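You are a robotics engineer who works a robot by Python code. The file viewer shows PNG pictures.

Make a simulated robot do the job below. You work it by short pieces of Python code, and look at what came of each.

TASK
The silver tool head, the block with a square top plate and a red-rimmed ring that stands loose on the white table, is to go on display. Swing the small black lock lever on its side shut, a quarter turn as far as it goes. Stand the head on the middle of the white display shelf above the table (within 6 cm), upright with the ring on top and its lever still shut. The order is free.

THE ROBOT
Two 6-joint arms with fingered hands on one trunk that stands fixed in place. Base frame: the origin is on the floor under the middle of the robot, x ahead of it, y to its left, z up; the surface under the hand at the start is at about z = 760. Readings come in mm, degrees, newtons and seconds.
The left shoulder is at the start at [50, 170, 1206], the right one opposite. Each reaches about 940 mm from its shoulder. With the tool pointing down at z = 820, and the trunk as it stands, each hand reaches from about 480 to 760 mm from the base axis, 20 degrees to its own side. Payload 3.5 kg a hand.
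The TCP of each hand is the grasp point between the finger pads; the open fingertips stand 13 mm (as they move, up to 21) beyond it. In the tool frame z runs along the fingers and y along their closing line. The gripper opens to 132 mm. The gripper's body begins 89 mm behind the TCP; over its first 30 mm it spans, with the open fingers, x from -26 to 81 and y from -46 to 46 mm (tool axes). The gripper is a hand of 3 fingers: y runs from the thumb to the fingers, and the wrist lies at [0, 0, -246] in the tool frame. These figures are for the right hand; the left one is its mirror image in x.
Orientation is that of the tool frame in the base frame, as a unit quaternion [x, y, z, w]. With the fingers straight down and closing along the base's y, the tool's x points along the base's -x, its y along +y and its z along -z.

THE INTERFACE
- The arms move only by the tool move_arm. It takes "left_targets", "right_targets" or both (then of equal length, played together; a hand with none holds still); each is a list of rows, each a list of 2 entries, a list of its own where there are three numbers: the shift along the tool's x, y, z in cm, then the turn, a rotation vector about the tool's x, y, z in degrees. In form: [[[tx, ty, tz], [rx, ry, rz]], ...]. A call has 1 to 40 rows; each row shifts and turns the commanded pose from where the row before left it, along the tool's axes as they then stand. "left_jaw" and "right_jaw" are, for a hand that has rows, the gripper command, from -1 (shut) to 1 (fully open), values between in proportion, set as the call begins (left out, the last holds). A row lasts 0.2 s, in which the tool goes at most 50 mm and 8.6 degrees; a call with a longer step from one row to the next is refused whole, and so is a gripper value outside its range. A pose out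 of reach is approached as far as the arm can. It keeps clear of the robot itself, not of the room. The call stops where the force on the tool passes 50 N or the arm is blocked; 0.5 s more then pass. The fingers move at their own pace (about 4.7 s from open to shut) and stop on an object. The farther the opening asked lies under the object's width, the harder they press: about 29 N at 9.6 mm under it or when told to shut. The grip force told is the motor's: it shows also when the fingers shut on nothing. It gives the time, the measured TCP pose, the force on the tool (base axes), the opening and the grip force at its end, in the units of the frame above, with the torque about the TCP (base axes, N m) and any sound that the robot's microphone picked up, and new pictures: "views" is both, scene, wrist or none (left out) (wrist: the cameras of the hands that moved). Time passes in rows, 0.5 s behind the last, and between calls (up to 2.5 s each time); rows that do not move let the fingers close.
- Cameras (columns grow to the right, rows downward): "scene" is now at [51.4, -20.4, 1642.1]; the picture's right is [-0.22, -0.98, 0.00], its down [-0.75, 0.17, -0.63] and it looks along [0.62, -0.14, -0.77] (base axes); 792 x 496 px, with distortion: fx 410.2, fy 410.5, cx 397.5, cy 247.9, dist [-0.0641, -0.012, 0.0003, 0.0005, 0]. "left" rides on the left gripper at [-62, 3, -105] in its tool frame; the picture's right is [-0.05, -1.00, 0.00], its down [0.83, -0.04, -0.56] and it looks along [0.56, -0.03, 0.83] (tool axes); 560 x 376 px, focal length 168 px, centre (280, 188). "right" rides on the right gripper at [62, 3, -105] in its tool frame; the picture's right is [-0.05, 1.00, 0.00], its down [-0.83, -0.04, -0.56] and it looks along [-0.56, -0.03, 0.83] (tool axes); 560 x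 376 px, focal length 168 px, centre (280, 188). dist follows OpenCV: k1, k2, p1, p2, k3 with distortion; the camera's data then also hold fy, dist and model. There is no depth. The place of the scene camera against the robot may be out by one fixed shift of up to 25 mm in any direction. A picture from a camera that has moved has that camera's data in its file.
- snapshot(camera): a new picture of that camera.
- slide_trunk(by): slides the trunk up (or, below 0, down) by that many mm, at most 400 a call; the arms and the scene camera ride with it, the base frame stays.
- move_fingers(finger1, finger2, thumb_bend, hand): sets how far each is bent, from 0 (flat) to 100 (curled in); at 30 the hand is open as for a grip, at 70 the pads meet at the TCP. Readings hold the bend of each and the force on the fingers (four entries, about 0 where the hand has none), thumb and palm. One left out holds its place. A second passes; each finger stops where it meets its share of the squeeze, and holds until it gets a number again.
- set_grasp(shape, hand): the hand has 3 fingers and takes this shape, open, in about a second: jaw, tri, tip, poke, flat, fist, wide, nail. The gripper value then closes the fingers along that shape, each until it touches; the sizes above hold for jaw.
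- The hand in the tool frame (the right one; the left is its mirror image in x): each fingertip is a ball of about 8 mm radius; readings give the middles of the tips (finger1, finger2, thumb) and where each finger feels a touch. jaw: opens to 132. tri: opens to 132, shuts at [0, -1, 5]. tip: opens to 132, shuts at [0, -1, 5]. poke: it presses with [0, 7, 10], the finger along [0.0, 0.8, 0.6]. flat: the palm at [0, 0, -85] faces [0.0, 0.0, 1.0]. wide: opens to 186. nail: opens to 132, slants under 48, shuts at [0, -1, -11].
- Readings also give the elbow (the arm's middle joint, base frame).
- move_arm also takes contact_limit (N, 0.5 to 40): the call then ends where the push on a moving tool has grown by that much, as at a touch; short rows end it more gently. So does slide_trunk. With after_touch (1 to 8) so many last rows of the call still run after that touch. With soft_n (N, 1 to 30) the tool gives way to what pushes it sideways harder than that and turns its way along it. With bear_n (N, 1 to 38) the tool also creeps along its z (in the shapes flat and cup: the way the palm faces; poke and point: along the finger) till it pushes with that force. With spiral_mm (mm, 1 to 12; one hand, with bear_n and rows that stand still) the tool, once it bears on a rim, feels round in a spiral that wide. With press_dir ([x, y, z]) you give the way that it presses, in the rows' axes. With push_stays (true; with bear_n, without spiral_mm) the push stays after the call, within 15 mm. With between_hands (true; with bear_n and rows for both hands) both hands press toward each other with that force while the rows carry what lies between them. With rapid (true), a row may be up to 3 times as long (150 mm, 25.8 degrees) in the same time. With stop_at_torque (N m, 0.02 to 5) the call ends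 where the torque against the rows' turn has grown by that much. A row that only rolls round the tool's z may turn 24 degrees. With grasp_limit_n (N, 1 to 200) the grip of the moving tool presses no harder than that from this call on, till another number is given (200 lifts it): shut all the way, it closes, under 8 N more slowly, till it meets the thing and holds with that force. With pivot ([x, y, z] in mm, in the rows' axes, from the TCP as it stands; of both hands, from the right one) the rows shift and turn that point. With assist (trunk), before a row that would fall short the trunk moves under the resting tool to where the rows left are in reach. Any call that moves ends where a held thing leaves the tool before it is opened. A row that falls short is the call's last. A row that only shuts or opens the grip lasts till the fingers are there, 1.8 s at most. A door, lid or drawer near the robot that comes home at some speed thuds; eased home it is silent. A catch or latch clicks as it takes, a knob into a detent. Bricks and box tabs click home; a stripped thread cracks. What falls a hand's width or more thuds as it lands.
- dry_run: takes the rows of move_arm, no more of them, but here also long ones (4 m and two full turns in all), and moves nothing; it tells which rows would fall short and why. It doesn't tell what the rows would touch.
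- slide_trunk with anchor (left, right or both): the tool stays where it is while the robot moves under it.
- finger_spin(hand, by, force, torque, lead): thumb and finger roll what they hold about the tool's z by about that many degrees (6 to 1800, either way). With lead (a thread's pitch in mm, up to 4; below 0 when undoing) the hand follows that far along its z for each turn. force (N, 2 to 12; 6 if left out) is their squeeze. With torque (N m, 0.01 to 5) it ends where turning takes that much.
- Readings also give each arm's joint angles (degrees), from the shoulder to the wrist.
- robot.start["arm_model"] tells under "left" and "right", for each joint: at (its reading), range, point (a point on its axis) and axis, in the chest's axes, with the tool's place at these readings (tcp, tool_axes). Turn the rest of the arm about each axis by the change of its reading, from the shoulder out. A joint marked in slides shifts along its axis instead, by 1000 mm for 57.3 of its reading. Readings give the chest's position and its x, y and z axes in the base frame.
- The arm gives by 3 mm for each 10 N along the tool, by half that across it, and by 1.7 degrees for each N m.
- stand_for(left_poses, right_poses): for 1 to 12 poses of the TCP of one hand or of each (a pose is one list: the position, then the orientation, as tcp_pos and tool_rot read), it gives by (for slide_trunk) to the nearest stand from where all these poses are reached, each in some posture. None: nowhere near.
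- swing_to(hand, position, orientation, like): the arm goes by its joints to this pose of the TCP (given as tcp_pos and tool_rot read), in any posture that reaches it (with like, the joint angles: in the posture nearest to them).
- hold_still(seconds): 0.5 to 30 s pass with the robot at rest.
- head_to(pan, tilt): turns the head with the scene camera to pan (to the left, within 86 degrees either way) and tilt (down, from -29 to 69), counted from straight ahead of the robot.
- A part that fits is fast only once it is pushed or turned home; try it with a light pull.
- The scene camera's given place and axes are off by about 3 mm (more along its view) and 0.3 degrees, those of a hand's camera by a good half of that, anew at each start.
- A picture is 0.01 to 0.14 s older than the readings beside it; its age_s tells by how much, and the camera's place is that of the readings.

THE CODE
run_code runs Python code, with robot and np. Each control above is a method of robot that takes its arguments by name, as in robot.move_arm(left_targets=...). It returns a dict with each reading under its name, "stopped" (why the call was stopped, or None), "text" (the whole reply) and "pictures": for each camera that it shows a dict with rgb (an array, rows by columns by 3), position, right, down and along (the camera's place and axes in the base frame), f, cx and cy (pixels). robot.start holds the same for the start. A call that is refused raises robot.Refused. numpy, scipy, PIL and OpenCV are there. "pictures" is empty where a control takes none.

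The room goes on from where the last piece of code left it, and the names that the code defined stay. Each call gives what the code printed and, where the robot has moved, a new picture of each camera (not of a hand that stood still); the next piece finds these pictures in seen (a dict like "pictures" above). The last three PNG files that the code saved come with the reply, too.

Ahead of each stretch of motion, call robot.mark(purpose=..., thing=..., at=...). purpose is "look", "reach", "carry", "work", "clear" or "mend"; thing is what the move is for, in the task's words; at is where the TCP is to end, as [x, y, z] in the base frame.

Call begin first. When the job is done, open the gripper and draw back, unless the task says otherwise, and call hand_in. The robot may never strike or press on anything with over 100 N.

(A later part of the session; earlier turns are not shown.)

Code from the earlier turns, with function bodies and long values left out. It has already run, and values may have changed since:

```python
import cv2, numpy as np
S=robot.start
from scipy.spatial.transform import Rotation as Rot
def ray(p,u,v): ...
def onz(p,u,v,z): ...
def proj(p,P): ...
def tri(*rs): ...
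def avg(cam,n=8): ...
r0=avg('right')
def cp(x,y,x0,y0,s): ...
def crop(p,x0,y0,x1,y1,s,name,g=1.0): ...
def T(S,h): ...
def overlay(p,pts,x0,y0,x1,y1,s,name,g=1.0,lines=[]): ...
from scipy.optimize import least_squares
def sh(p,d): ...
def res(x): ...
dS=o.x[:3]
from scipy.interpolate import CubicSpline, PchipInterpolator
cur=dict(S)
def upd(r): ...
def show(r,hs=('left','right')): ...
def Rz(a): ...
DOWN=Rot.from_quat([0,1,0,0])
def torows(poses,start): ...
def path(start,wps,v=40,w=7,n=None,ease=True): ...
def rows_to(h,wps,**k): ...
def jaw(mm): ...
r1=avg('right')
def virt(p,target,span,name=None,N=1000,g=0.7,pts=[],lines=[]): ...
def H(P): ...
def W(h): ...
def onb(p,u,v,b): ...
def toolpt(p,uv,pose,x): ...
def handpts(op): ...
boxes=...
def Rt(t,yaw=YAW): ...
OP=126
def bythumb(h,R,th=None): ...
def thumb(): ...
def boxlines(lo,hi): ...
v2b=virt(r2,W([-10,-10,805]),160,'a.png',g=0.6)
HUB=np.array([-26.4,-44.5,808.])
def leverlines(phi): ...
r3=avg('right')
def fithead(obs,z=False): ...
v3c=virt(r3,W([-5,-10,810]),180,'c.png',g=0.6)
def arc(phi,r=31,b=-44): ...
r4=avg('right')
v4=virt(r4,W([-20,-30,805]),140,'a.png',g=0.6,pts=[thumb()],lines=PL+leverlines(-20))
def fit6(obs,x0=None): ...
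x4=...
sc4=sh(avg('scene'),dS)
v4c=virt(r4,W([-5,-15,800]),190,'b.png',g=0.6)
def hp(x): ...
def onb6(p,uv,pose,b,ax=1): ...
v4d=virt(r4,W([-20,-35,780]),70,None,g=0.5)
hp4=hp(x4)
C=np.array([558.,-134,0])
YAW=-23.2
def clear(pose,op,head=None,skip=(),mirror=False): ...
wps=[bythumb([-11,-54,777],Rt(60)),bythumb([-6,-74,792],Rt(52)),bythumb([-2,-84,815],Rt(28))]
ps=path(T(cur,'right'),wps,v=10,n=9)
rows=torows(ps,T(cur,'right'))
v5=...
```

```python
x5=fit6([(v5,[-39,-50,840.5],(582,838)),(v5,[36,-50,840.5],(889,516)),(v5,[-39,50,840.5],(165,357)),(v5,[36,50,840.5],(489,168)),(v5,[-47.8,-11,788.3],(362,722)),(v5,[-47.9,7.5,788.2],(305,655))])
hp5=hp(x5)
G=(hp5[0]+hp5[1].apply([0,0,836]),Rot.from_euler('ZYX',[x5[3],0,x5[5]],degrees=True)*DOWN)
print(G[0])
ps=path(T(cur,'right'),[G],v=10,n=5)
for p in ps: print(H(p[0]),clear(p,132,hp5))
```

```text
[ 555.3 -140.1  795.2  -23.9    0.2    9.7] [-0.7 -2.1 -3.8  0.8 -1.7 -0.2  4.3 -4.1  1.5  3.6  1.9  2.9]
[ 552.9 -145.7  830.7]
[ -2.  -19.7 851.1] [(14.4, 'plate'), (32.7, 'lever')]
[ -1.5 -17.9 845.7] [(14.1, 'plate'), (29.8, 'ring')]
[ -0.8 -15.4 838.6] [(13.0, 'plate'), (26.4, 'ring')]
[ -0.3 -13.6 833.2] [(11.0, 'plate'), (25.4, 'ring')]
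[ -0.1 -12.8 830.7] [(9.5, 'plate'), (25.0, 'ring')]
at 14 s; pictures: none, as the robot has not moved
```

```python
G=(hp5[0]+hp5[1].apply([0,0,834.5]),Rot.from_euler('ZYX',[x5[3],0,x5[5]],degrees=True)*DOWN)
robot.mark(purpose='reach',thing='silver tool head',at=G[0].tolist())
r=upd(robot.move_arm(right_targets=rows_to('right',[G],n=5)));print(r['stopped'],r['right_wrist_force'],r['right_finger forces'])
Z=[[0,0,0],[0,0,0]]
r=upd(robot.move_arm(right_targets=[Z],right_jaw=-1));show(r,['right'])
r6=avg('right');v6=virt(r6,cur['right_tcp_pos'],190,'a.png',g=0.6)
```

```text
None [0.7, -0.8, 0.1] [0.0, 0.0, 0.0, 0.0, 0.0, 0.0]
stopped None clock 17.7
right {'tcp_pos': [552.9, -146.8, 829.5], 'tool_rot': [0.203, 0.976, 0.081, 0.017], 'wrist_force': [-1.2, -0.9, -0.1], 'mean force': [-0.08, 0.04, -0.06], 'ft_torque': [-0.11, 0.07, 0.03], 'grip_width': 90.4, 'finger_force': 28.7, 'shape': 'jaw', 'bend': [42.0, 43.0, 43.0], 'finger forces': [14.0, 14.0, 0.1, 0.0, 30.6, 0.1], 'fingertips': [[11.9, 54.2, 5.1], [-11.9, 53.0, 5.5], [0.4, -53.3, 4.4]], 'touch': [[11.2, 51.0, -3.3], [-11.8, 51.2, -2.3], [-0.3, -48.8, -3.2]], 'joint angles': [1.7, 74.7, 0.0, 4.8, 9.3, -71.3, -70.9], 'elbow': [437.3, -181.1, 1100.4]}
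{"right joints allow a turn about the tool's z of": [240.0, -100.0], 'trunk travel left (down, up)': [-691.0, 19.0], 'chest position': [0.0, -0.2, 1205.9], 'head pan, tilt': [-12.8, 50.6]}
at 18 s; pictures: scene, right, a.png
```

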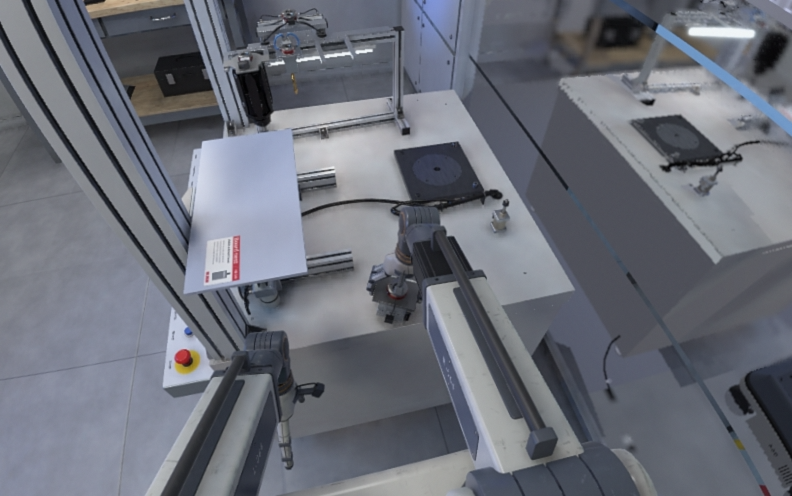

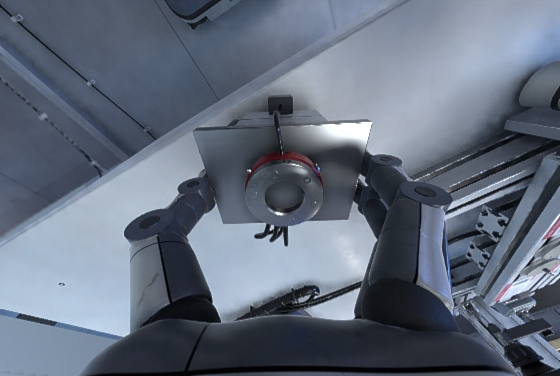

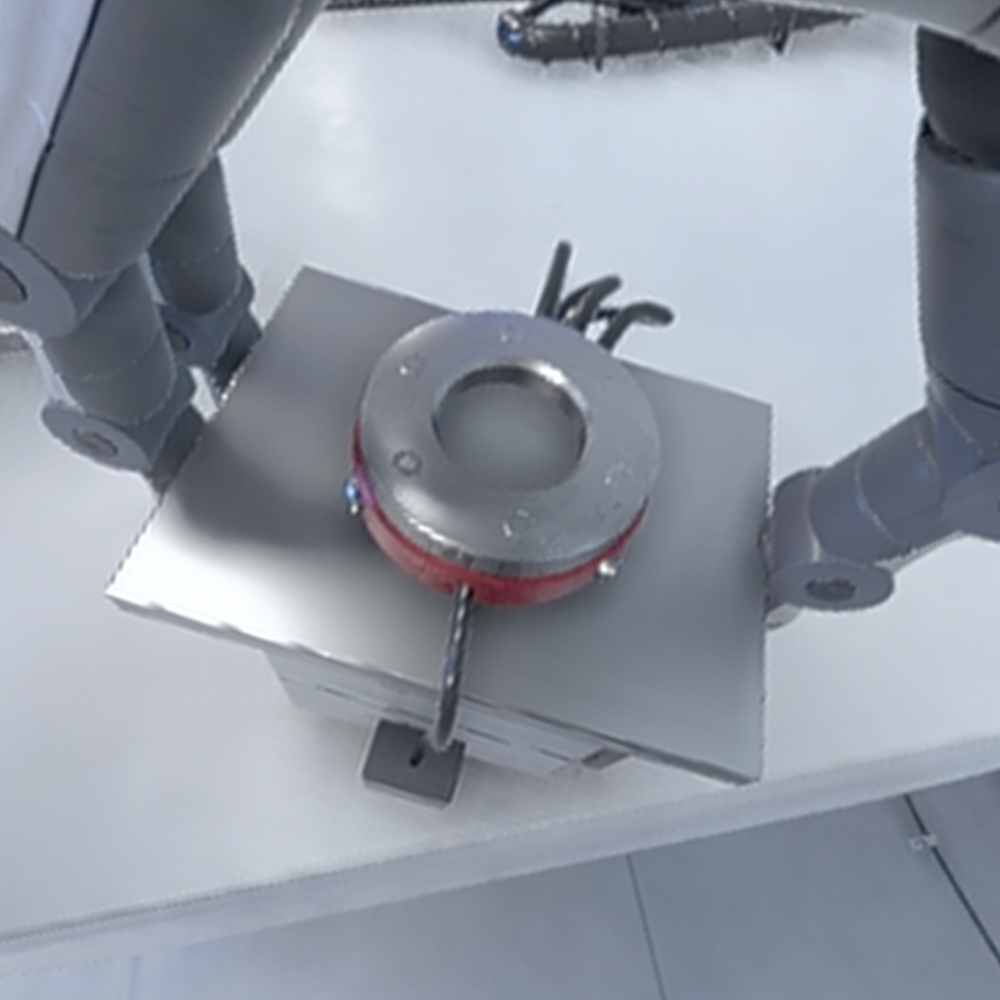

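```python
x6=fit6([(v6,[-39,-50,840.5],(761,781)),(v6,[36,-50,840.5],(772,405)),(v6,[-39,50,840.5],(104,593)),(v6,[36,50,840.5],(304,265)),(v6,[-47.8,-11,788.3],(449,800)),(v6,[-47.9,7.5,788.2],(361,778))])
hp6=hp(x6);P6=T(cur,'right')
def inhand(hpose,P): return (P[1].inv().apply(hpose[0]-P[0]),P[1].inv()*hpose[1])
IH=inhand(hp6,P6);print('plate centre in tool',IH[0]+IH[1].apply([0,0,836.5]),(DOWN*IH[1]).as_euler('ZYX',degrees=True))
RU=Rz(-90)*DOWN
Pr=np.array([553,-140,833.])
C=np.array([553,-140,-3.]);YAW=-90
def RLeft(pitch,splay):
    base=Rot.from_matrix(np.array([[0,0,1],[0,-1,0],[1,0,0]]).T)
    return Rz(YAW+90)*Rot.from_euler('y',pitch,degrees=True)*Rz(-splay)*base
RLf=RLeft(20,18);THL=np.array([0.2,-74.8,4.3])
goalL=bythumb([-48,-62,780],RLf,THL)
stL=T(cur,'left');wr=lambda p:p[0]+p[1].apply([0,0,-246])
N=20
pw=path((wr(stL),stL[1]),[(wr(goalL),goalL[1])],n=N)
psL=[(p+R.apply([0,0,246]),R) for p,R in pw]
psR=path(P6,[([555,-140,841],Rz(-40)*DOWN),([553,-140,841],Rz(-76)*DOWN),(Pr,RU)],n=N)
pts,rad=handpts(132)
for p in psL:
    Q=p[0]+p[1].apply(pts);i=np.argmax(Q[:,0]);print(p[0],Q[i],round(np.linalg.norm(wr(p)-[50,170,1206])))
print(robot.dry_run(left_targets=torows(psL,stL),right_targets=torows(psR,P6))['text'])
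print(max(np.linalg.norm(x[1]) for x in torows(psL,stL)))
```

```text
[ 555.2 -139.7  798.9  -23.8    0.5   10.4] [-2.8  1.6 -4.1  0.4 -0.7 -1.5  0.8 -4.6  2.8  3.   5.5  1.2]
plate centre in tool [ 0.4  1.7 -5.1] [-0.3  0.5  0.9]
[336.2 128.8 727.6] [407.5 129.2 703.9] 425
[344.7 128.  720.7] [417.1 124.2 701.1] 423
[356.9 125.6 713. ] [430.1 116.  698.8] 422
[369.8 121.4 707.1] [442.8 105.8 698.3] 420
[383.3 115.3 703. ] [455.2  93.6 699.3] 420
[396.9 107.3 700.8] [466.8  79.5 701.9] 420
[410.5  97.2 700.2] [477.4  63.5 705.9] 420
[423.6  85.2 701.4] [486.8  45.7 711.1] 422
[435.9  71.1 704.1] [494.7  26.1 717.5] 423
[447.3  55.1 708.4] [500.8   4.9 724.9] 425
[457.4  37.2 713.9] [505.  -17.7 733. ] 428
[465.9  17.5 720.7] [507.1 -41.8 741.8] 431
[472.7  -3.9 728.4] [506.9 -67.  750.9] 435
[477.5 -26.9 737. ] [504.4 -93.1 760.3] 439
[480.1 -51.3 746.2] [ 499.4 -120.1  769.6] 444
[480.4 -76.9 755.8] [ 491.9 -147.6  778.7] 449
[ 478.2 -103.5  765.7] [488.6 -30.9 749.9] 455
[ 473.5 -131.   775.5] [491.2 -59.1 762.6] 461
[ 468.3 -151.9  782.8] [491.3 -81.2 772.3] 466
[ 465.4 -161.8  786.1] [490.7 -91.7 776.9] 468
left hand would fall short: row 3, 5, 6, 7, 8, 9, 10, 11, 12, 13, 14, 15 (row 3: joint 3 at its end (1 is at the shoulder); short by 5.0 mm and 4.0 degrees; the last pose is in reach with the trunk moved by -650.0 mm; with assist the robot looks for a place from which the rows are in reach)
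left fingertips at the last pose, as now bent (base frame): [[442.0, -234.0, 781.0], [450.0, -234.0, 804.0], [489.0, -92.0, 778.0]]
right fingertips at the last pose, as now bent (base frame): [[607.0, -128.0, 828.0], [606.0, -152.0, 828.0], [500.0, -140.0, 828.0]]
6.741124935156429
at 18 s; pictures: scene
```

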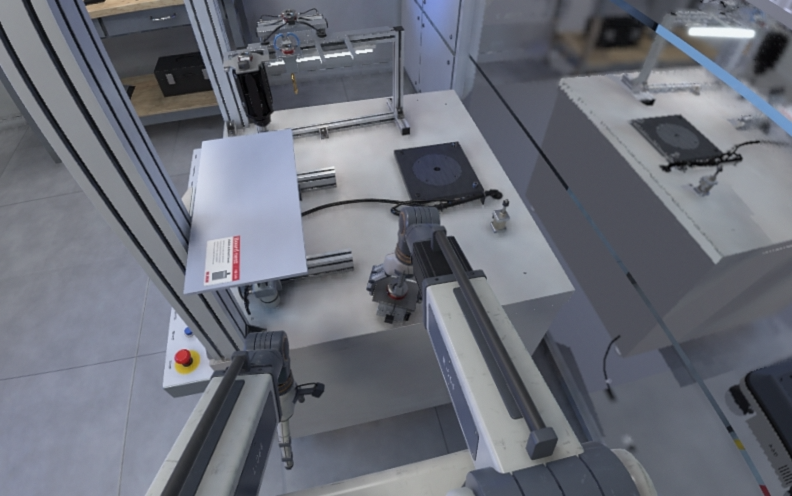

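```python
def fk(h,q,full=False):
    m=S['arm_model'][h];R=Rot.identity();t=np.zeros(3);pts=[]
    for i in range(7):
        ax=np.array(m['axis'][i]);p=np.array(m['point'][i]);d=q[i]-m['at'][i];pts.append(t+R.apply(p))
        if not ax.any(): continue
        if m['slides'][i]: t=t+R.apply(ax*d*1000/57.3)
        else:
            Q=Rot.from_rotvec(ax*d,degrees=True);t=t+R.apply(p-Q.apply(p));R=R*Q
    c=np.array(cur['chest position'])
    out=(c+t+R.apply(m['tcp']),R*Rot.from_matrix(np.array(m['tool_axes']).T))
    return (out,np.array(pts)+c) if full else out
def ik(h,pose,q0):
    def f(q):
        p,R=fk(h,q);return np.r_[p-pose[0],3*(R*pose[1].inv()).as_rotvec(degrees=True),1e-3*(q-q0)]
    o=least_squares(f,np.array(q0,float));return o.x
qL=np.array(cur['left_joint angles']);print(fk('left',qL)[0],stL[0])
sols=[ik('left',goalL,np.array([-50,47,0,3,a,b,c])) for a,b,c in [(40,35,50),(-40,35,-50),(140,-35,0),(-140,-35,0)]]
for q in sols: print(q)
for q in sols[:1]+sols[2:3]:
    print('--')
    for s in np.linspace(0,1,11):
        p=fk('left',qL+(q-qL)*s);Q=p[0]+p[1].apply(pts);print(p[0],Q[np.argmax(Q[:,0])])
```

```text
[330.4 128.7 733.1] [332.5 128.8 731.2]
[ -52.5   43.4    0.     2.8   56.1   38.8 -120.7]
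[ -52.5   43.4   -0.     2.8   56.1   38.8 -120.7]
[-52.5  43.4   0.    2.8 236.2 -38.8  59.3]
[ -52.5   43.4   -0.     2.8 -123.8  -38.8   59.3]
--
[330.4 128.7 733.1] [401.1 131.  707.7]
[361.3  78.  715.8] [433.5  61.6 702.7]
[388.7  27.2 706.8] [456.9  -4.4 708.6]
[412.3 -20.9 705.2] [471.8 -63.7 721.8]
[431.9 -64.3 709.6] [ 479.4 -114.7  738.9]
[ 447.6 -101.1  718.7] [ 481.1 -156.4  757. ]
[ 459.3 -130.2  730.9] [ 478.7 -188.9  773.6]
[ 467.  -150.8  744.8] [475.7 -89.  703. ]
[ 470.8 -162.7  759.1] [489.2 -98.3 725. ]
[ 470.3 -166.2  773. ] [494.4 -98.8 750.2]
[ 465.4 -161.8  786.1] [490.7 -91.7 776.9]
--
[330.4 128.7 733.1] [401.1 131.  707.7]
[324.2  13.7 736.6] [394.9   3.3 713.3]
[327.  -87.2 766.5] [396.1 -85.5 737. ]
[ 340.8 -165.4  812.3] [ 402.1 -154.9  770. ]
[ 365.7 -216.5  861.2] [ 412.5 -204.3  803.7]
[ 398.6 -241.2  900.8] [ 425.9 -235.4  831.1]
[ 434.1 -243.4  921.7] [ 443.4 -238.7  996.1]
[ 465.1 -229.6  918.6] [ 493.7 -203.8  983.1]
[ 484.2 -207.1  891.5] [ 523.5 -160.8  935.8]
[ 485.4 -182.7  844.8] [ 523.8 -120.6  862.5]
[ 465.4 -161.8  786.1] [490.7 -91.7 776.9]
at 18 s; pictures: none, as the robot has not moved
```

```python
N=22
wt=np.ones(N);wt[[0,-1]]=.35;wt[[1,-2]]=.75;ss=np.cumsum(wt)/wt.sum()
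e0=(stL[0]-fk('left',qL)[0],(stL[1]*fk('left',qL)[1].inv()).as_rotvec())
psL=[]
for s in ss:
    p,R=fk('left',qL+(sols[0]-qL)*s)
    psL.append((p+e0[0]*(1-s)+np.array([-16,0,0])*np.sin(np.pi*s**3),Rot.from_rotvec(e0[1]*(1-s))*R))
psR=path(P6,[([555,-140,841],Rz(-40)*DOWN),([553,-140,841],Rz(-76)*DOWN),(Pr,RU)],n=N)
print([round((p[0]+p[1].apply(pts))[:,0].max()) for p in psL])
rl,rr=torows(psL,stL),torows(psR,P6)
d=robot.dry_run(left_targets=rl,right_targets=rr)['text'];print(d)
if d.startswith('every row'):
    robot.mark(purpose='reach',thing='lock lever of the tool head',at=goalL[0].tolist())
    r=upd(robot.move_arm(left_targets=rl,right_targets=rr));show(r)
    l7=avg('left');r7=avg('right');v7=virt(l7,W([0,-35,800]),150,'a.png',g=0.6)
```

```text
[409, 422, 436, 449, 459, 467, 472, 476, 478, 478, 476, 473, 470, 465, 462, 468, 473, 478, 482, 487, 489, 491]
left hand would fall short: row 6, 7, 8, 9, 10, 11, 12, 13, 14, 15, 16, 17, 20, 21 (row 6: the arm would meet the robot's body; short by 27.0 mm and 8.0 degrees; the last pose is in reach with the trunk moved by -650.0 mm; with assist the robot looks for a place from which the rows are in reach)
left fingertips at the last pose, as now bent (base frame): [[443.0, -234.0, 781.0], [451.0, -234.0, 804.0], [489.0, -92.0, 777.0]]
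right fingertips at the last pose, as now bent (base frame): [[607.0, -128.0, 828.0], [606.0, -152.0, 828.0], [500.0, -140.0, 828.0]]
at 18 s; pictures: scene
```

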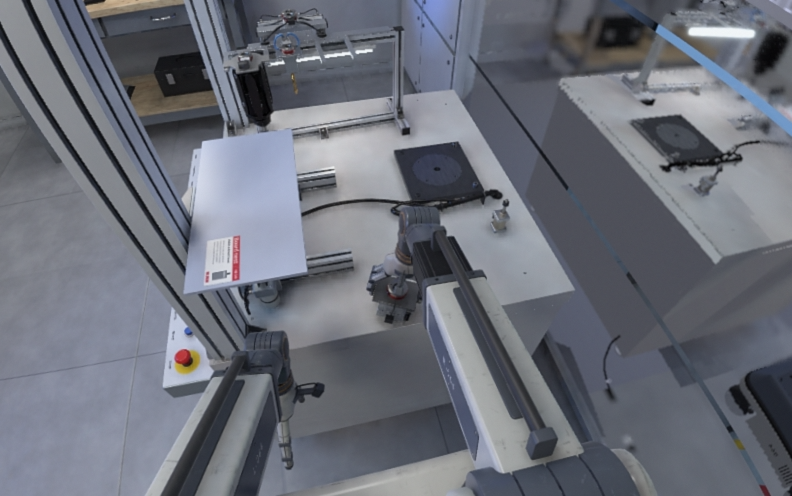

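```python
def pl(p): return list(map(float,p[0]))+list(map(float,p[1].as_quat()))
for i,p in enumerate(psL):
    s=robot.stand_for(left_poses=[pl(p)]);print(i+1,ik('left',p,qL+(sols[0]-qL)*ss[i]),s['text'][:100])
print(robot.dry_run(left_targets=rl)['text'])
```

```text
1 [ -8.7  55.7  -0.    0.4   1.4 -70.   -2.1] by: 0.0
2 [-10.3  55.3  -0.    0.5   3.5 -65.9  -6.6] by: 0.0
3 [-12.5  54.7   0.    0.6   6.2 -60.4 -12.6] by: 0.0
4 [-14.7  54.    0.    0.7   9.  -54.9 -18.6] by: 0.0
5 [-17.   53.4  -0.    0.8  11.8 -49.4 -24.6] by: 0.0
6 [-19.2  52.7   0.    0.9  14.6 -43.9 -30.5] by: None
7 [-21.4  52.1  -0.    1.   17.3 -38.4 -36.5] by: None
8 [-23.7  51.4  -0.    1.1  20.1 -32.8 -42.5] by: -600.0
9 [-26.   50.7  -0.    1.2  22.9 -27.2 -48.4] by: -600.0
10 [-28.3  50.    0.    1.3  25.7 -21.6 -54.3] by: -600.0
11 [-30.7  49.2  -0.    1.3  28.4 -16.  -60.1] by: -600.0
12 [-33.1  48.5   0.    1.4  30.9 -10.3 -65.7] by: -600.0
13 [-35.6  47.7   0.    1.5  32.5  -4.6 -70.4] by: -600.0
14 [-38.1  47.   -0.    1.5  47.2   1.1 -88. ] by: -600.0
15 [-40.6  46.3   0.    1.6  42.2   6.8 -86.1] by: -600.0
16 [-43.   45.6  -0.    1.7  44.4  12.5 -91.3] by: -600.0
17 [-45.4  44.9  -0.    1.8  46.9  18.  -96.9] by: -600.0
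18 [ -47.6   44.4   -0.     2.    49.4   23.4 -102.7] by: None
19 [ -49.5   44.    -0.     2.2   51.8   28.6 -108.4] by: None
20 [ -51.1   43.7    0.     2.5   54.    33.6 -114.2] by: None
21 [ -52.1   43.5    0.     2.7   55.5   37.2 -118.6] by: None
22 [ -52.5   43.4    0.     2.8   56.1   38.8 -120.7] by: None
left hand would fall short: row 6, 7, 8, 9, 10, 11, 12, 13, 14, 15, 16, 17, 20, 21 (row 6: the arm would meet the robot's body; short by 27.0 mm and 8.0 degrees; the last pose is in reach with the trunk moved by -650.0 mm; with assist the robot looks for a place from which the rows are in reach)
left fingertips at the last pose, as now bent (base frame): [[443.0, -234.0, 781.0], [451.0, -234.0, 804.0], [489.0, -92.0, 777.0]]
at 18 s; pictures: scene
```

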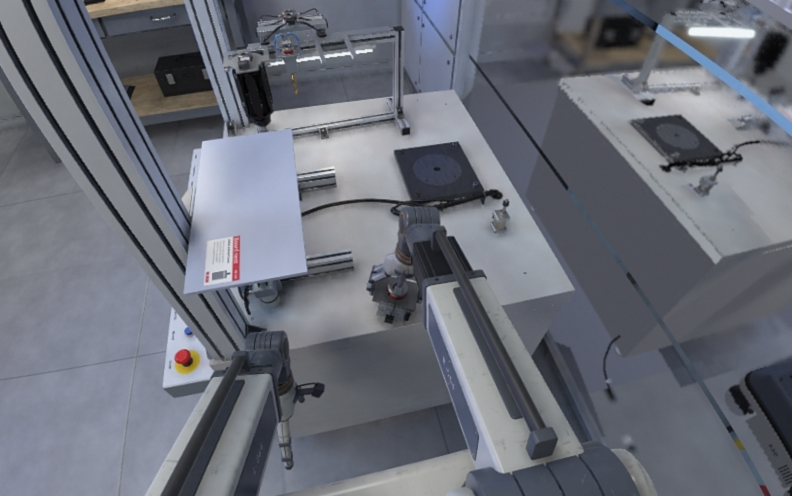

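```python
import time
def ok(h,p):
    s=robot.stand_for(**{h+'_poses':[pl(p)]});return s['by']==0
t0=time.time()
for j1 in (-15,-20,-25,-30,-35,-40,-45,-50,-55):
    print(j1,[(j2,int(ok('left',fk('left',np.array([j1,j2,0,1,0,-60,0]))))) for j2 in (45,50,55,60,65,70,75,80)],round(time.time()-t0))
```

```text
-15 [(45, 0), (50, 0), (55, 1), (60, 1), (65, 1), (70, 1), (75, 1), (80, 1)] 1
-20 [(45, 0), (50, 0), (55, 1), (60, 1), (65, 1), (70, 1), (75, 1), (80, 1)] 1
-25 [(45, 0), (50, 0), (55, 0), (60, 1), (65, 1), (70, 1), (75, 1), (80, 1)] 2
-30 [(45, 0), (50, 0), (55, 0), (60, 1), (65, 1), (70, 1), (75, 1), (80, 1)] 2
-35 [(45, 0), (50, 0), (55, 0), (60, 1), (65, 1), (70, 1), (75, 1), (80, 1)] 3
-40 [(45, 0), (50, 0), (55, 0), (60, 0), (65, 1), (70, 1), (75, 1), (80, 0)] 3
-45 [(45, 0), (50, 0), (55, 0), (60, 0), (65, 1), (70, 0), (75, 0), (80, 0)] 4
-50 [(45, 0), (50, 0), (55, 0), (60, 0), (65, 0), (70, 0), (75, 0), (80, 0)] 4
-55 [(45, 0), (50, 0), (55, 0), (60, 0), (65, 0), (70, 0), (75, 0), (80, 0)] 5
at 18 s; pictures: scene
```

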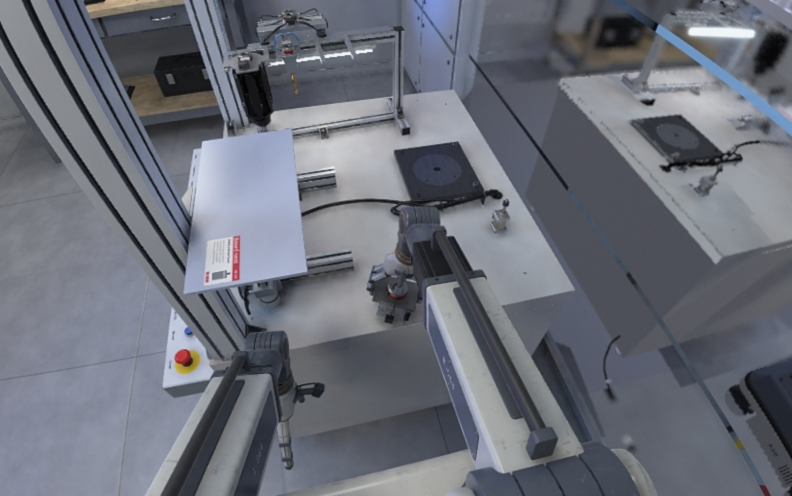

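```python
bd={}
for j1 in (0,-5,-10,-15,-20,-25,-30):
    lo,hi=38,62
    for k in range(5):
        m=(lo+hi)/2
        if ok('left',fk('left',np.array([j1,m,0,2,0,20,0]))): hi=m
        else: lo=m
    bd[j1]=hi
print(bd)
def RLeft(pitch,splay,roll):
    base=Rot.from_matrix(np.array([[0,0,-1],[0,1,0],[1,0,0]]).T)
    return Rz(YAW+90)*Rot.from_euler('y',pitch,degrees=True)*Rz(splay)*Rot.from_euler('x',roll,degrees=True)*base
def arc(phi,r=31,b=-44):
    s,c=np.sin(np.radians(phi)),np.cos(np.radians(phi))
    return np.array([HUB[0]+(r*s-11.5*c),b,HUB[2]-r*c-11.5*s])
for cx,cy in [(560,-150),(575,-170),(590,-180)]:
  for YAW in (-125,-135,-145):
    for pitch in (20,25):
        C=np.array([cx,cy,-1.]);R=RLeft(pitch,0,12);out=[]
        for h in ([-48,-62,780],arc(0),arc(50),arc(90)):
            p=bythumb(h,R,THL);q=ik('left',p,np.array([-10,52,0,2,-60,35,60]))
            out.append((round(q[1]-np.interp(-q[0],[-k for k in bd],list(bd.values())),1).item(),round(q[3],1).item()))
        p=bythumb([-48,-44,780],R,THL)
        print(cx,cy,YAW,pitch,out,p[0]+p[1].apply([12,74,5]),q)
```

```text
{0: 50.0, -5: 50.75, -10: 52.25, -15: 53.0, -20: 54.5, -25: 56.0, -30: 57.5}
560 -150 -125 20 [(-5.4, 3.2), (-5.3, 3.8), (-6.6, 3.3), (-6.2, 2.4)] [642.4  31.6 797. ] [-18.1  47.8  -0.    2.4 -37.9  26.4 107. ]
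560 -150 -125 25 [(-3.1, 2.8), (-2.9, 3.4), (-4.3, 2.9), (-3.7, 2.1)] [643.6  30.7 796.3] [-18.6  50.4  -0.    2.1 -48.3  20.1 117.5]
560 -150 -135 20 [(-0.6, 5.1), (-1.0, 5.6), (-3.0, 4.8), (-2.3, 3.8)] [672.6  14.6 797. ] [-12.   50.2   0.    3.8 -64.8  34.4 125.8]
560 -150 -135 25 [(1.6, 4.8), (1.0, 5.2), (-0.8, 4.4), (-0.0, 3.4)] [673.7  13.5 796.3] [-12.8  52.7  -0.    3.4 -75.1  30.  136. ]
560 -150 -145 20 [(3.3, 7.5), (2.8, 7.7), (1.1, 6.7), (1.5, 5.6)] [699.5  -7.5 797. ] [ -7.8  53.1   0.    5.6 -80.9  44.3 135.2]
560 -150 -145 25 [(5.2, 7.1), (4.7, 7.4), (2.9, 6.3), (3.4, 5.2)] [700.4  -8.8 796.3] [ -8.8  55.3   0.    5.2 -89.2  40.9 143.1]
575 -170 -125 20 [(-4.5, 4.0), (-4.2, 4.6), (-5.7, 4.2), (-5.2, 3.3)] [657.4  11.6 797. ] [-20.4  49.5   0.    3.3 -35.6  24.  106.2]
575 -170 -125 25 [(-2.2, 3.6), (-1.8, 4.3), (-3.4, 3.8), (-2.7, 3.0)] [658.6  10.7 796.3] [-20.8  52.   -0.    3.  -47.1  17.7 117.6]
575 -170 -135 20 [(-0.0, 5.9), (-0.5, 6.4), (-2.0, 5.6), (-1.3, 4.6)] [687.6  -5.4 797. ] [-14.4  51.6   0.    4.6 -64.   32.1 126.6]
575 -170 -135 25 [(1.9, 5.6), (1.5, 6.0), (0.2, 5.3), (1.0, 4.3)] [688.7  -6.5 796.3] [-15.1  54.    0.    4.3 -75.2  27.8 137.8]
575 -170 -145 20 [(3.9, 8.2), (3.3, 8.5), (1.5, 7.5), (1.9, 6.4)] [714.5 -27.5 797. ] [-10.2  54.2   0.    6.4 -80.4  42.2 136.4]
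575 -170 -145 25 [(5.7, 7.9), (5.0, 8.2), (3.3, 7.1), (4.0, 6.1)] [715.4 -28.8 796.3] [-11.1  56.4   0.    6.1 -89.2  39.  144.8]
590 -180 -125 20 [(-3.4, 4.7), (-3.0, 5.4), (-4.6, 4.9), (-4.0, 4.1)] [672.4   1.6 797. ] [-21.   50.8  -0.    4.1 -36.2  22.6 107.1]
590 -180 -125 25 [(-1.1, 4.4), (-0.8, 5.1), (-2.3, 4.6), (-1.6, 3.8)] [673.6   0.7 796.3] [-21.4  53.3   0.    3.8 -48.8  16.5 119.7]
590 -180 -135 20 [(0.7, 6.6), (0.3, 7.1), (-1.0, 6.4), (-0.3, 5.4)] [702.6 -15.4 797. ] [-15.2  52.8  -0.    5.4 -64.8  31.  128.1]
590 -180 -135 25 [(2.7, 6.3), (2.4, 6.8), (1.2, 6.0), (1.9, 5.1)] [703.7 -16.5 796.3] [-15.9  55.1   0.    5.1 -76.6  27.  139.8]
590 -180 -145 20 [(4.6, 9.0), (3.9, 9.3), (2.2, 8.2), (2.8, 7.2)] [729.5 -37.5 797. ] [-11.1  55.2  -0.    7.2 -80.9  41.3 137.7]
590 -180 -145 25 [(6.3, 8.6), (5.6, 8.9), (4.1, 7.9), (4.8, 6.9)] [730.4 -38.8 796.3] [-11.9  57.4   0.    6.9 -89.9  38.2 146.4]
at 18 s; pictures: scene
```

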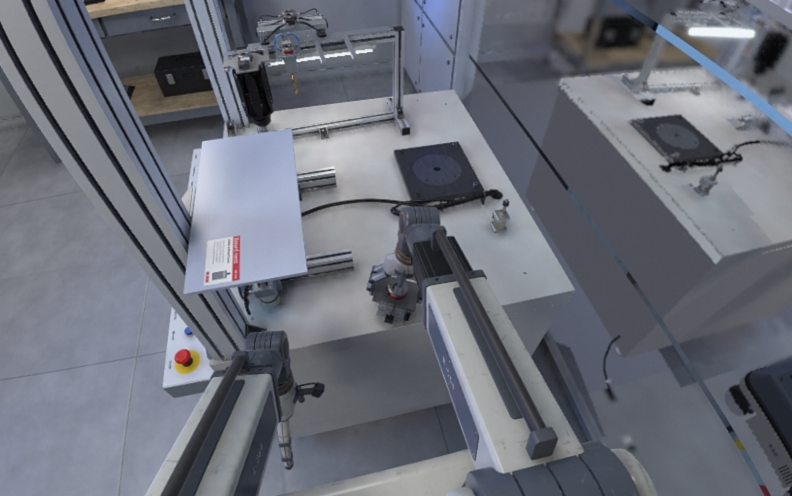

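```python
C=np.array([582,-178,0.]);YAW=-139
OPL=92;THL=np.array([0,-55,4.3])
RLf=RLeft(28,0,12);RU=Rz(YAW)*DOWN
Pr=W([0,0,833.])
goalL=bythumb([-48,-62,786],RLf,THL)
qg=ik('left',goalL,np.array([-10,55,0,5,100,-35,-40]));print(qg,goalL[0])
for h in (arc(0),arc(30),arc(60),arc(90)): print(ik('left',bythumb(h,RLf,THL),qg))
qv=np.array([-10,59,0,1.2,75,-58,-30])
f=PchipInterpolator([0,.62,1],np.array([qL,qv,qg]))
N=21
wt=np.ones(N);wt[[0,-1]]=.35;wt[[1,-2]]=.75;ss=np.clip(np.cumsum(wt)/wt.sum(),0,1)
psL=[]
for s in ss:
    p,R=fk('left',f(s));psL.append((p+e0[0]*(1-s),Rot.from_rotvec(e0[1]*(1-s))*R))
psR=path(P6,[([558,-146,842],Rz(-42)*DOWN),([579,-173,842],Rz(-122)*DOWN),(Pr,RU)],n=N)
def tclear(p,op):
    a,rad=handpts(op);a=np.r_[a,[[x,y,z] for x in(-28,28) for y in(-46,46) for z in(-89,-138)],[[-70,3,-105]]];rad=np.r_[rad,np.zeros(8),22]
    Q=p[0]+p[1].apply(a);return round((np.hypot(np.maximum(0,501-Q[:,0]),np.maximum(0,Q[:,2]-760))-rad).min())
for i,p in enumerate(psL):
    op=max(OPL,132-5.6*i);hd=(psR[i][0]+psR[i][1].apply(IH[0]),psR[i][1]*IH[1])
    print(p[0],tclear(p,op),clear(p,op,hd))
rl,rr=torows(psL,stL),torows(psR,P6)
ex=[bythumb(arc(p),RLf,THL) for p in (-15,0,20,40,60,75,90,95)]
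print(robot.dry_run(left_targets=torows(psL+ex,stL),right_targets=rr+[Z]*len(ex))['text'])
print(max(np.linalg.norm(x[1]) for x in rl+rr),max(np.linalg.norm(x[0]) for x in rl))
```

```text
[ -9.5  55.9  -0.    5.9  89.2 -34.2 -32.2] [619.2 -65.6 798.1]
[-12.   55.6   0.    6.6  91.1 -32.1 -32.8]
[-13.8  54.8   0.    6.2  93.5 -30.7 -34.4]
[-15.5  54.9  -0.    5.5  94.5 -29.3 -34.4]
[-16.6  55.8  -0.    4.8  93.6 -28.3 -32.6]
[332.8 115.4 732.7] 90 [(99.0, 'table'), (224.7, 'wall')]
[334.7  87.2 737.4] 88 [(99.0, 'table'), (203.8, 'box')]
[340.   51.6 746.5] 84 [(99.0, 'table'), (175.7, 'box')]
[348.   19.  758.3] 78 [(99.0, 'table'), (149.8, 'box')]
[358.4 -10.1 772. ] 70 [(99.0, 'table'), (123.3, 'box')]
[370.6 -35.3 786.8] 63 [(99.0, 'table'), (103.0, 'box')]
[384.2 -56.4 802. ] 58 [(87.4, 'plate'), (88.3, 'box')]
[398.8 -73.5 816.8] 58 [(62.6, 'plate'), (69.7, 'lever')]
[414.  -86.9 830.6] 61 [(42.0, 'plate'), (53.9, 'lever')]
[429.2 -96.7 842.7] 69 [(27.0, 'plate'), (44.8, 'body')]
[ 444.3 -103.4  853. ] 78 [(19.8, 'plate'), (36.8, 'body')]
[ 458.9 -107.4  861. ] 87 [(14.4, 'plate'), (30.1, 'body')]
[ 472.8 -109.2  866.5] 93 [(13.5, 'plate'), (27.7, 'ring')]
[ 489.  -109.2  868.5] 95 [(16.5, 'plate'), (25.0, 'ring')]
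[ 508.4 -107.4  866.2] 93 [(22.2, 'plate'), (26.6, 'ring')]
[ 530.  -103.5  859.9] 84 [(26.7, 'cab'), (32.5, 'plate')]
[552.6 -97.4 849.7] 72 [(33.0, 'plate'), (34.4, 'cab')]
[575.3 -89.3 836. ] 57 [(22.6, 'plate'), (23.9, 'lever')]
[597.1 -79.  819.2] 40 [(13.4, 'lever'), (26.0, 'plate')]
[612.4 -70.1 805.1] 25 [(13.8, 'lever'), (25.4, 'table')]
[619.2 -65.6 798.1] 18 [(17.4, 'lever'), (18.1, 'table')]
every row is in reach
left fingertips at the last pose, as now bent (base frame): [[653.0, -83.0, 834.0], [649.0, -71.0, 813.0], [531.0, -160.0, 797.0]]
right fingertips at the last pose, as now bent (base frame): [[626.0, -211.0, 828.0], [608.0, -226.0, 828.0], [547.0, -138.0, 828.0]]
8.086840879660885 3.7129304508308247
at 18 s; pictures: scene
```

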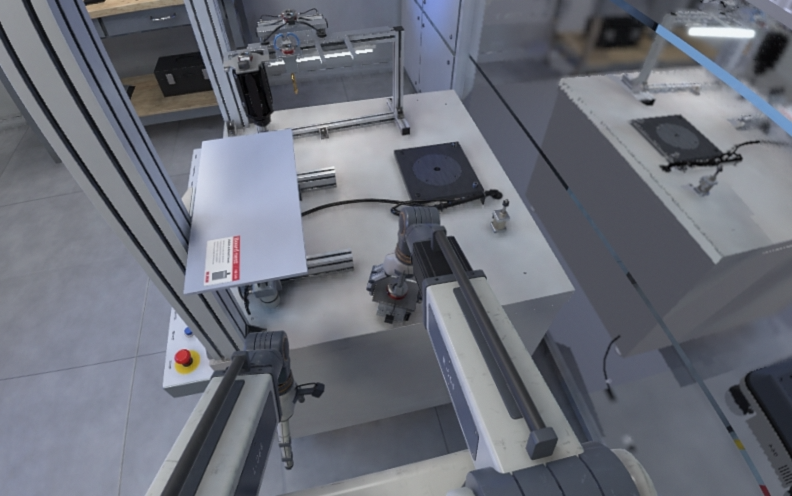

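```python
qv=np.array([-4,58,0,1.8,72,-47,-27])
f=PchipInterpolator([0,.62,1],np.array([qL,qv,qg]))
psL=[]
for s in ss:
    p,R=fk('left',f(s));psL.append((p+e0[0]*(1-s),Rot.from_rotvec(e0[1]*(1-s))*R))
def full(p,op,sx):
    a,rad=handpts(op);a=np.r_[a,[[0,y,z] for y in(-18,18) for z in(-105,-138)],[[sx*65,3,-110]]];rad=np.r_[rad,[30]*4,25]
    return p[0]+p[1].apply(a),rad
def hh(pL,op,pR):
    A,ra=full(pL,op,-1);B,rb=full(pR,90,1)
    return round((np.linalg.norm(A[:,None]-B[None],axis=2)-ra[:,None]-rb[None]).min())
cl=[]
for i,p in enumerate(psL):
    op=max(OPL,132-5.6*i);hd=(psR[i][0]+psR[i][1].apply(IH[0]),psR[i][1]*IH[1])
    cl.append((tclear(p,op),clear(p,op,hd)[0][0],hh(p,op,psR[i])))
print(cl)
rl=torows(psL,stL)
d=robot.dry_run(left_targets=rl,right_targets=rr)['text'];print(d)
if d.startswith('every row') and np.min(cl)>12:
    robot.mark(purpose='reach',thing='lock lever of the tool head',at=goalL[0].tolist())
    r=upd(robot.move_arm(left_targets=rl,right_targets=rr,left_jaw=jaw(OPL)));show(r)
    l7=avg('left');r7=avg('right');v7=virt(l7,W([0,-35,800]),150,'a.png',g=0.6)
```

```text
[(86, 99.0, 198), (80, 99.0, 182), (67, 99.0, 161), (52, 99.0, 141), (36, 99.0, 124), (20, 99.0, 110), (8, 92.6, 99), (15, 15.1, 91), (27, 27.3, 85), (38, 38.3, 82), (48, 47.6, 82), (55, 55.2, 83), (53, 60.8, 86), (54, 54.1, 80), (54, 51.0, 72), (51, 44.7, 64), (47, 40.3, 58), (39, 33.1, 54), (30, 25.4, 50), (22, 19.9, 48), (18, 17.4, 47)]
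every row is in reach
left fingertips at the last pose, as now bent (base frame): [[682.0, -34.0, 821.0], [678.0, -22.0, 800.0], [560.0, -112.0, 783.0]]
right fingertips at the last pose, as now bent (base frame): [[626.0, -211.0, 828.0], [608.0, -226.0, 828.0], [547.0, -138.0, 828.0]]
at 18 s; pictures: scene
```

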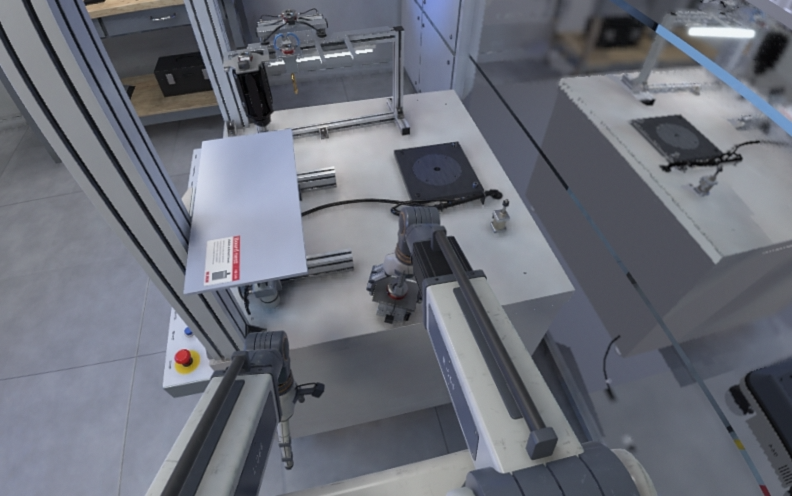

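```python
qv=np.array([-6.5,58.5,0,1.4,76,-52,-29])
f=PchipInterpolator([0,.62,1],np.array([qL,qv,qg]))
psL=[]
for s in ss:
    p,R=fk('left',f(s));psL.append((p+e0[0]*(1-s),Rot.from_rotvec(e0[1]*(1-s))*R))
cl=[]
for i,p in enumerate(psL):
    op=max(OPL,132-5.6*i);hd=(psR[i][0]+psR[i][1].apply(IH[0]),psR[i][1]*IH[1])
    cl.append((tclear(p,op),clear(p,op,hd)[0][0],hh(p,op,psR[i])))
print(np.min(cl,0))
rl=torows(psL,stL)
d=robot.dry_run(left_targets=rl,right_targets=rr)['text'];print(d)
if d.startswith('every row') and np.min(cl)>15:
    robot.mark(purpose='reach',thing='lock lever of the tool head',at=goalL[0].tolist())
    r=upd(robot.move_arm(left_targets=rl,right_targets=rr,left_jaw=jaw(OPL)));show(r)
    l7=avg('left');r7=avg('right');v7=virt(l7,W([0,-35,800]),150,'a.png',g=0.6)
```

```text
[18. 17. 32.]
every row is in reach
left fingertips at the last pose, as now bent (base frame): [[682.0, -34.0, 821.0], [678.0, -22.0, 800.0], [560.0, -112.0, 783.0]]
right fingertips at the last pose, as now bent (base frame): [[626.0, -211.0, 828.0], [608.0, -226.0, 828.0], [547.0, -138.0, 828.0]]
stopped None clock 23.0
left {'tcp_pos': [616.3, -67.3, 797.7], 'tool_rot': [0.436, 0.738, -0.163, 0.489], 'wrist_force': [0.8, -0.2, 1.0], 'ft_torque': [-0.01, -0.01, 0.0], 'grip_width': 90.9, 'finger_force': 0.1, 'shape': 'jaw', 'bend': [42.0, 42.0, 43.0], 'finger forces': [0.0, 0.1, 0.1, 0.0, 0.0, 0.0], 'fingertips': [[-12.2, 53.0, 7.2], [12.4, 52.5, 5.2], [0.5, -55.0, 3.9]], 'joint angles': [-9.6, 55.9, 0.0, 5.6, 89.4, -34.2, -32.5], 'elbow': [391.4, 113.1, 973.7]}
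right {'tcp_pos': [582.6, -177.8, 832.5], 'tool_rot': [0.937, 0.35, -0.001, -0.001], 'wrist_force': [-0.3, -0.1, -9.2], 'ft_torque': [-0.01, 0.04, 0.01], 'grip_width': 90.0, 'finger_force': 29.1, 'shape': 'jaw', 'bend': [42.0, 43.0, 44.0], 'finger forces': [15.6, 14.1, 0.1, 0.0, 30.2, 0.0], 'fingertips': [[11.9, 54.2, 5.1], [-11.9, 53.0, 5.5], [-0.7, -53.9, 5.2]], 'touch': [[12.8, 51.6, -3.0], [-10.9, 51.1, -3.1], [-0.4, -49.5, -3.2]], 'joint angles': [0.9, 76.7, 0.0, 7.2, 0.0, -76.8, 48.1], 'elbow': [482.4, -177.6, 1102.8]}
{"left joints allow a turn about the tool's z of": [140.0, -200.0], "right joints allow a turn about the tool's z of": [120.0, -220.0], 'trunk travel left (down, up)': [-691.0, 19.0], 'chest position': [0.5, -0.5, 1205.9], 'head pan, tilt': [-12.8, 50.6]}
at 23 s; pictures: scene, right, left, a.png
```

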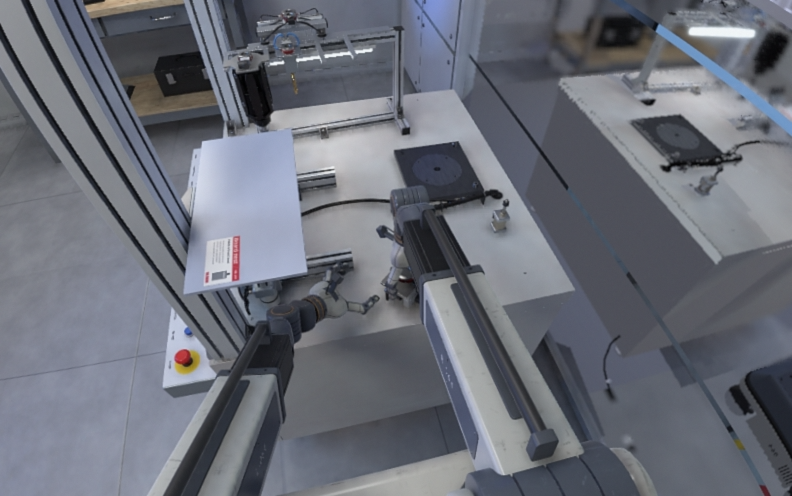

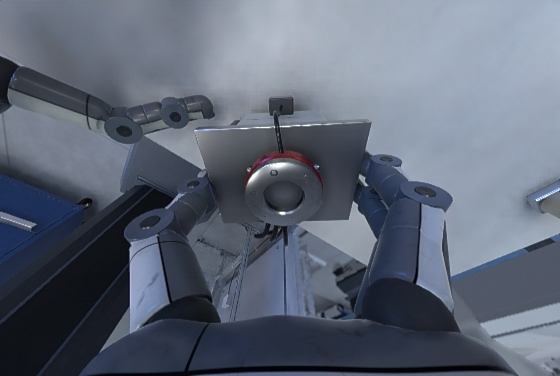

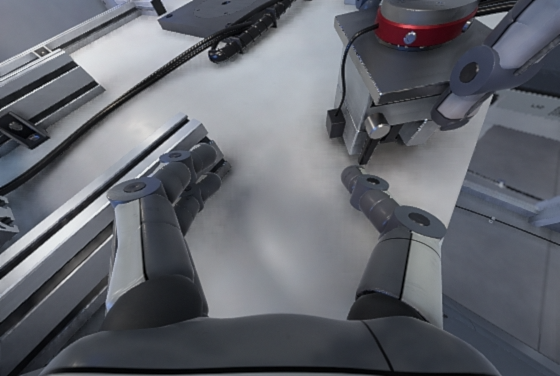

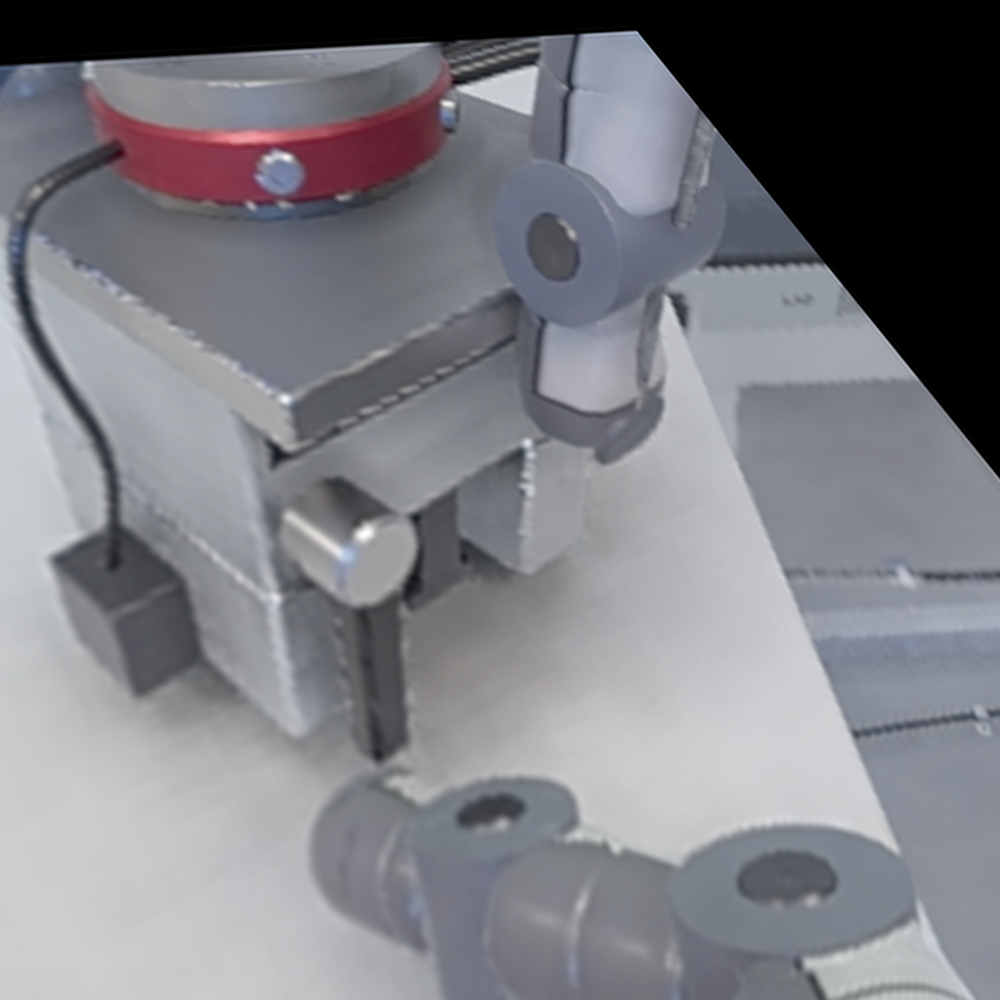

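```python
robot.mark(purpose='work',thing='silver tool head (steadied on the table)',at=[582,-178,828])
r=upd(robot.move_arm(right_targets=[[[0,0,.12],[0,0,0]]]*8,contact_limit=12));show(r,['right'])
l8=avg('left');r8=avg('right');v8=virt(l8,W([0,-35,800]),160,'a.png',g=0.6);v8r=virt(r8,cur['right_tcp_pos'],190,'b.png',g=0.6)
```

```text
stopped stopped in row 8 (right hand): the force on the tool changed by as much as was asked; the commanded pose now lies on the row's line, as far along as the tool got clock 25.0
right {'tcp_pos': [581.6, -178.6, 830.7], 'tool_rot': [0.937, 0.35, -0.001, -0.002], 'wrist_force': [-0.3, -0.6, -5.9], 'ft_torque': [0.04, -0.04, -0.03], 'grip_width': 89.0, 'finger_force': 28.4, 'shape': 'jaw', 'bend': [43.0, 43.0, 44.0], 'finger forces': [15.3, 14.9, 0.0, 0.0, 31.8, 0.1], 'fingertips': [[12.0, 53.2, 5.4], [-11.9, 53.0, 5.5], [-0.2, -52.5, 5.2]], 'touch': [[12.5, 52.5, -3.5], [-10.6, 51.7, -3.0], [-0.1, -47.6, -3.3]], 'joint angles': [0.9, 76.5, 0.0, 7.2, 0.1, -76.5, 48.0], 'elbow': [483.2, -176.3, 1102.2]}
{"right joints allow a turn about the tool's z of": [120.0, -220.0], 'trunk travel left (down, up)': [-691.0, 19.0], 'chest position': [0.2, -0.4, 1205.8], 'head pan, tilt': [-12.8, 50.6], 'stopped in row 8 (right hand)': "the force on the tool changed by as much as was asked; the commanded pose now lies on the row's line, as far along as the tool got"}
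at 25 s; pictures: scene, a.png, b.png
```

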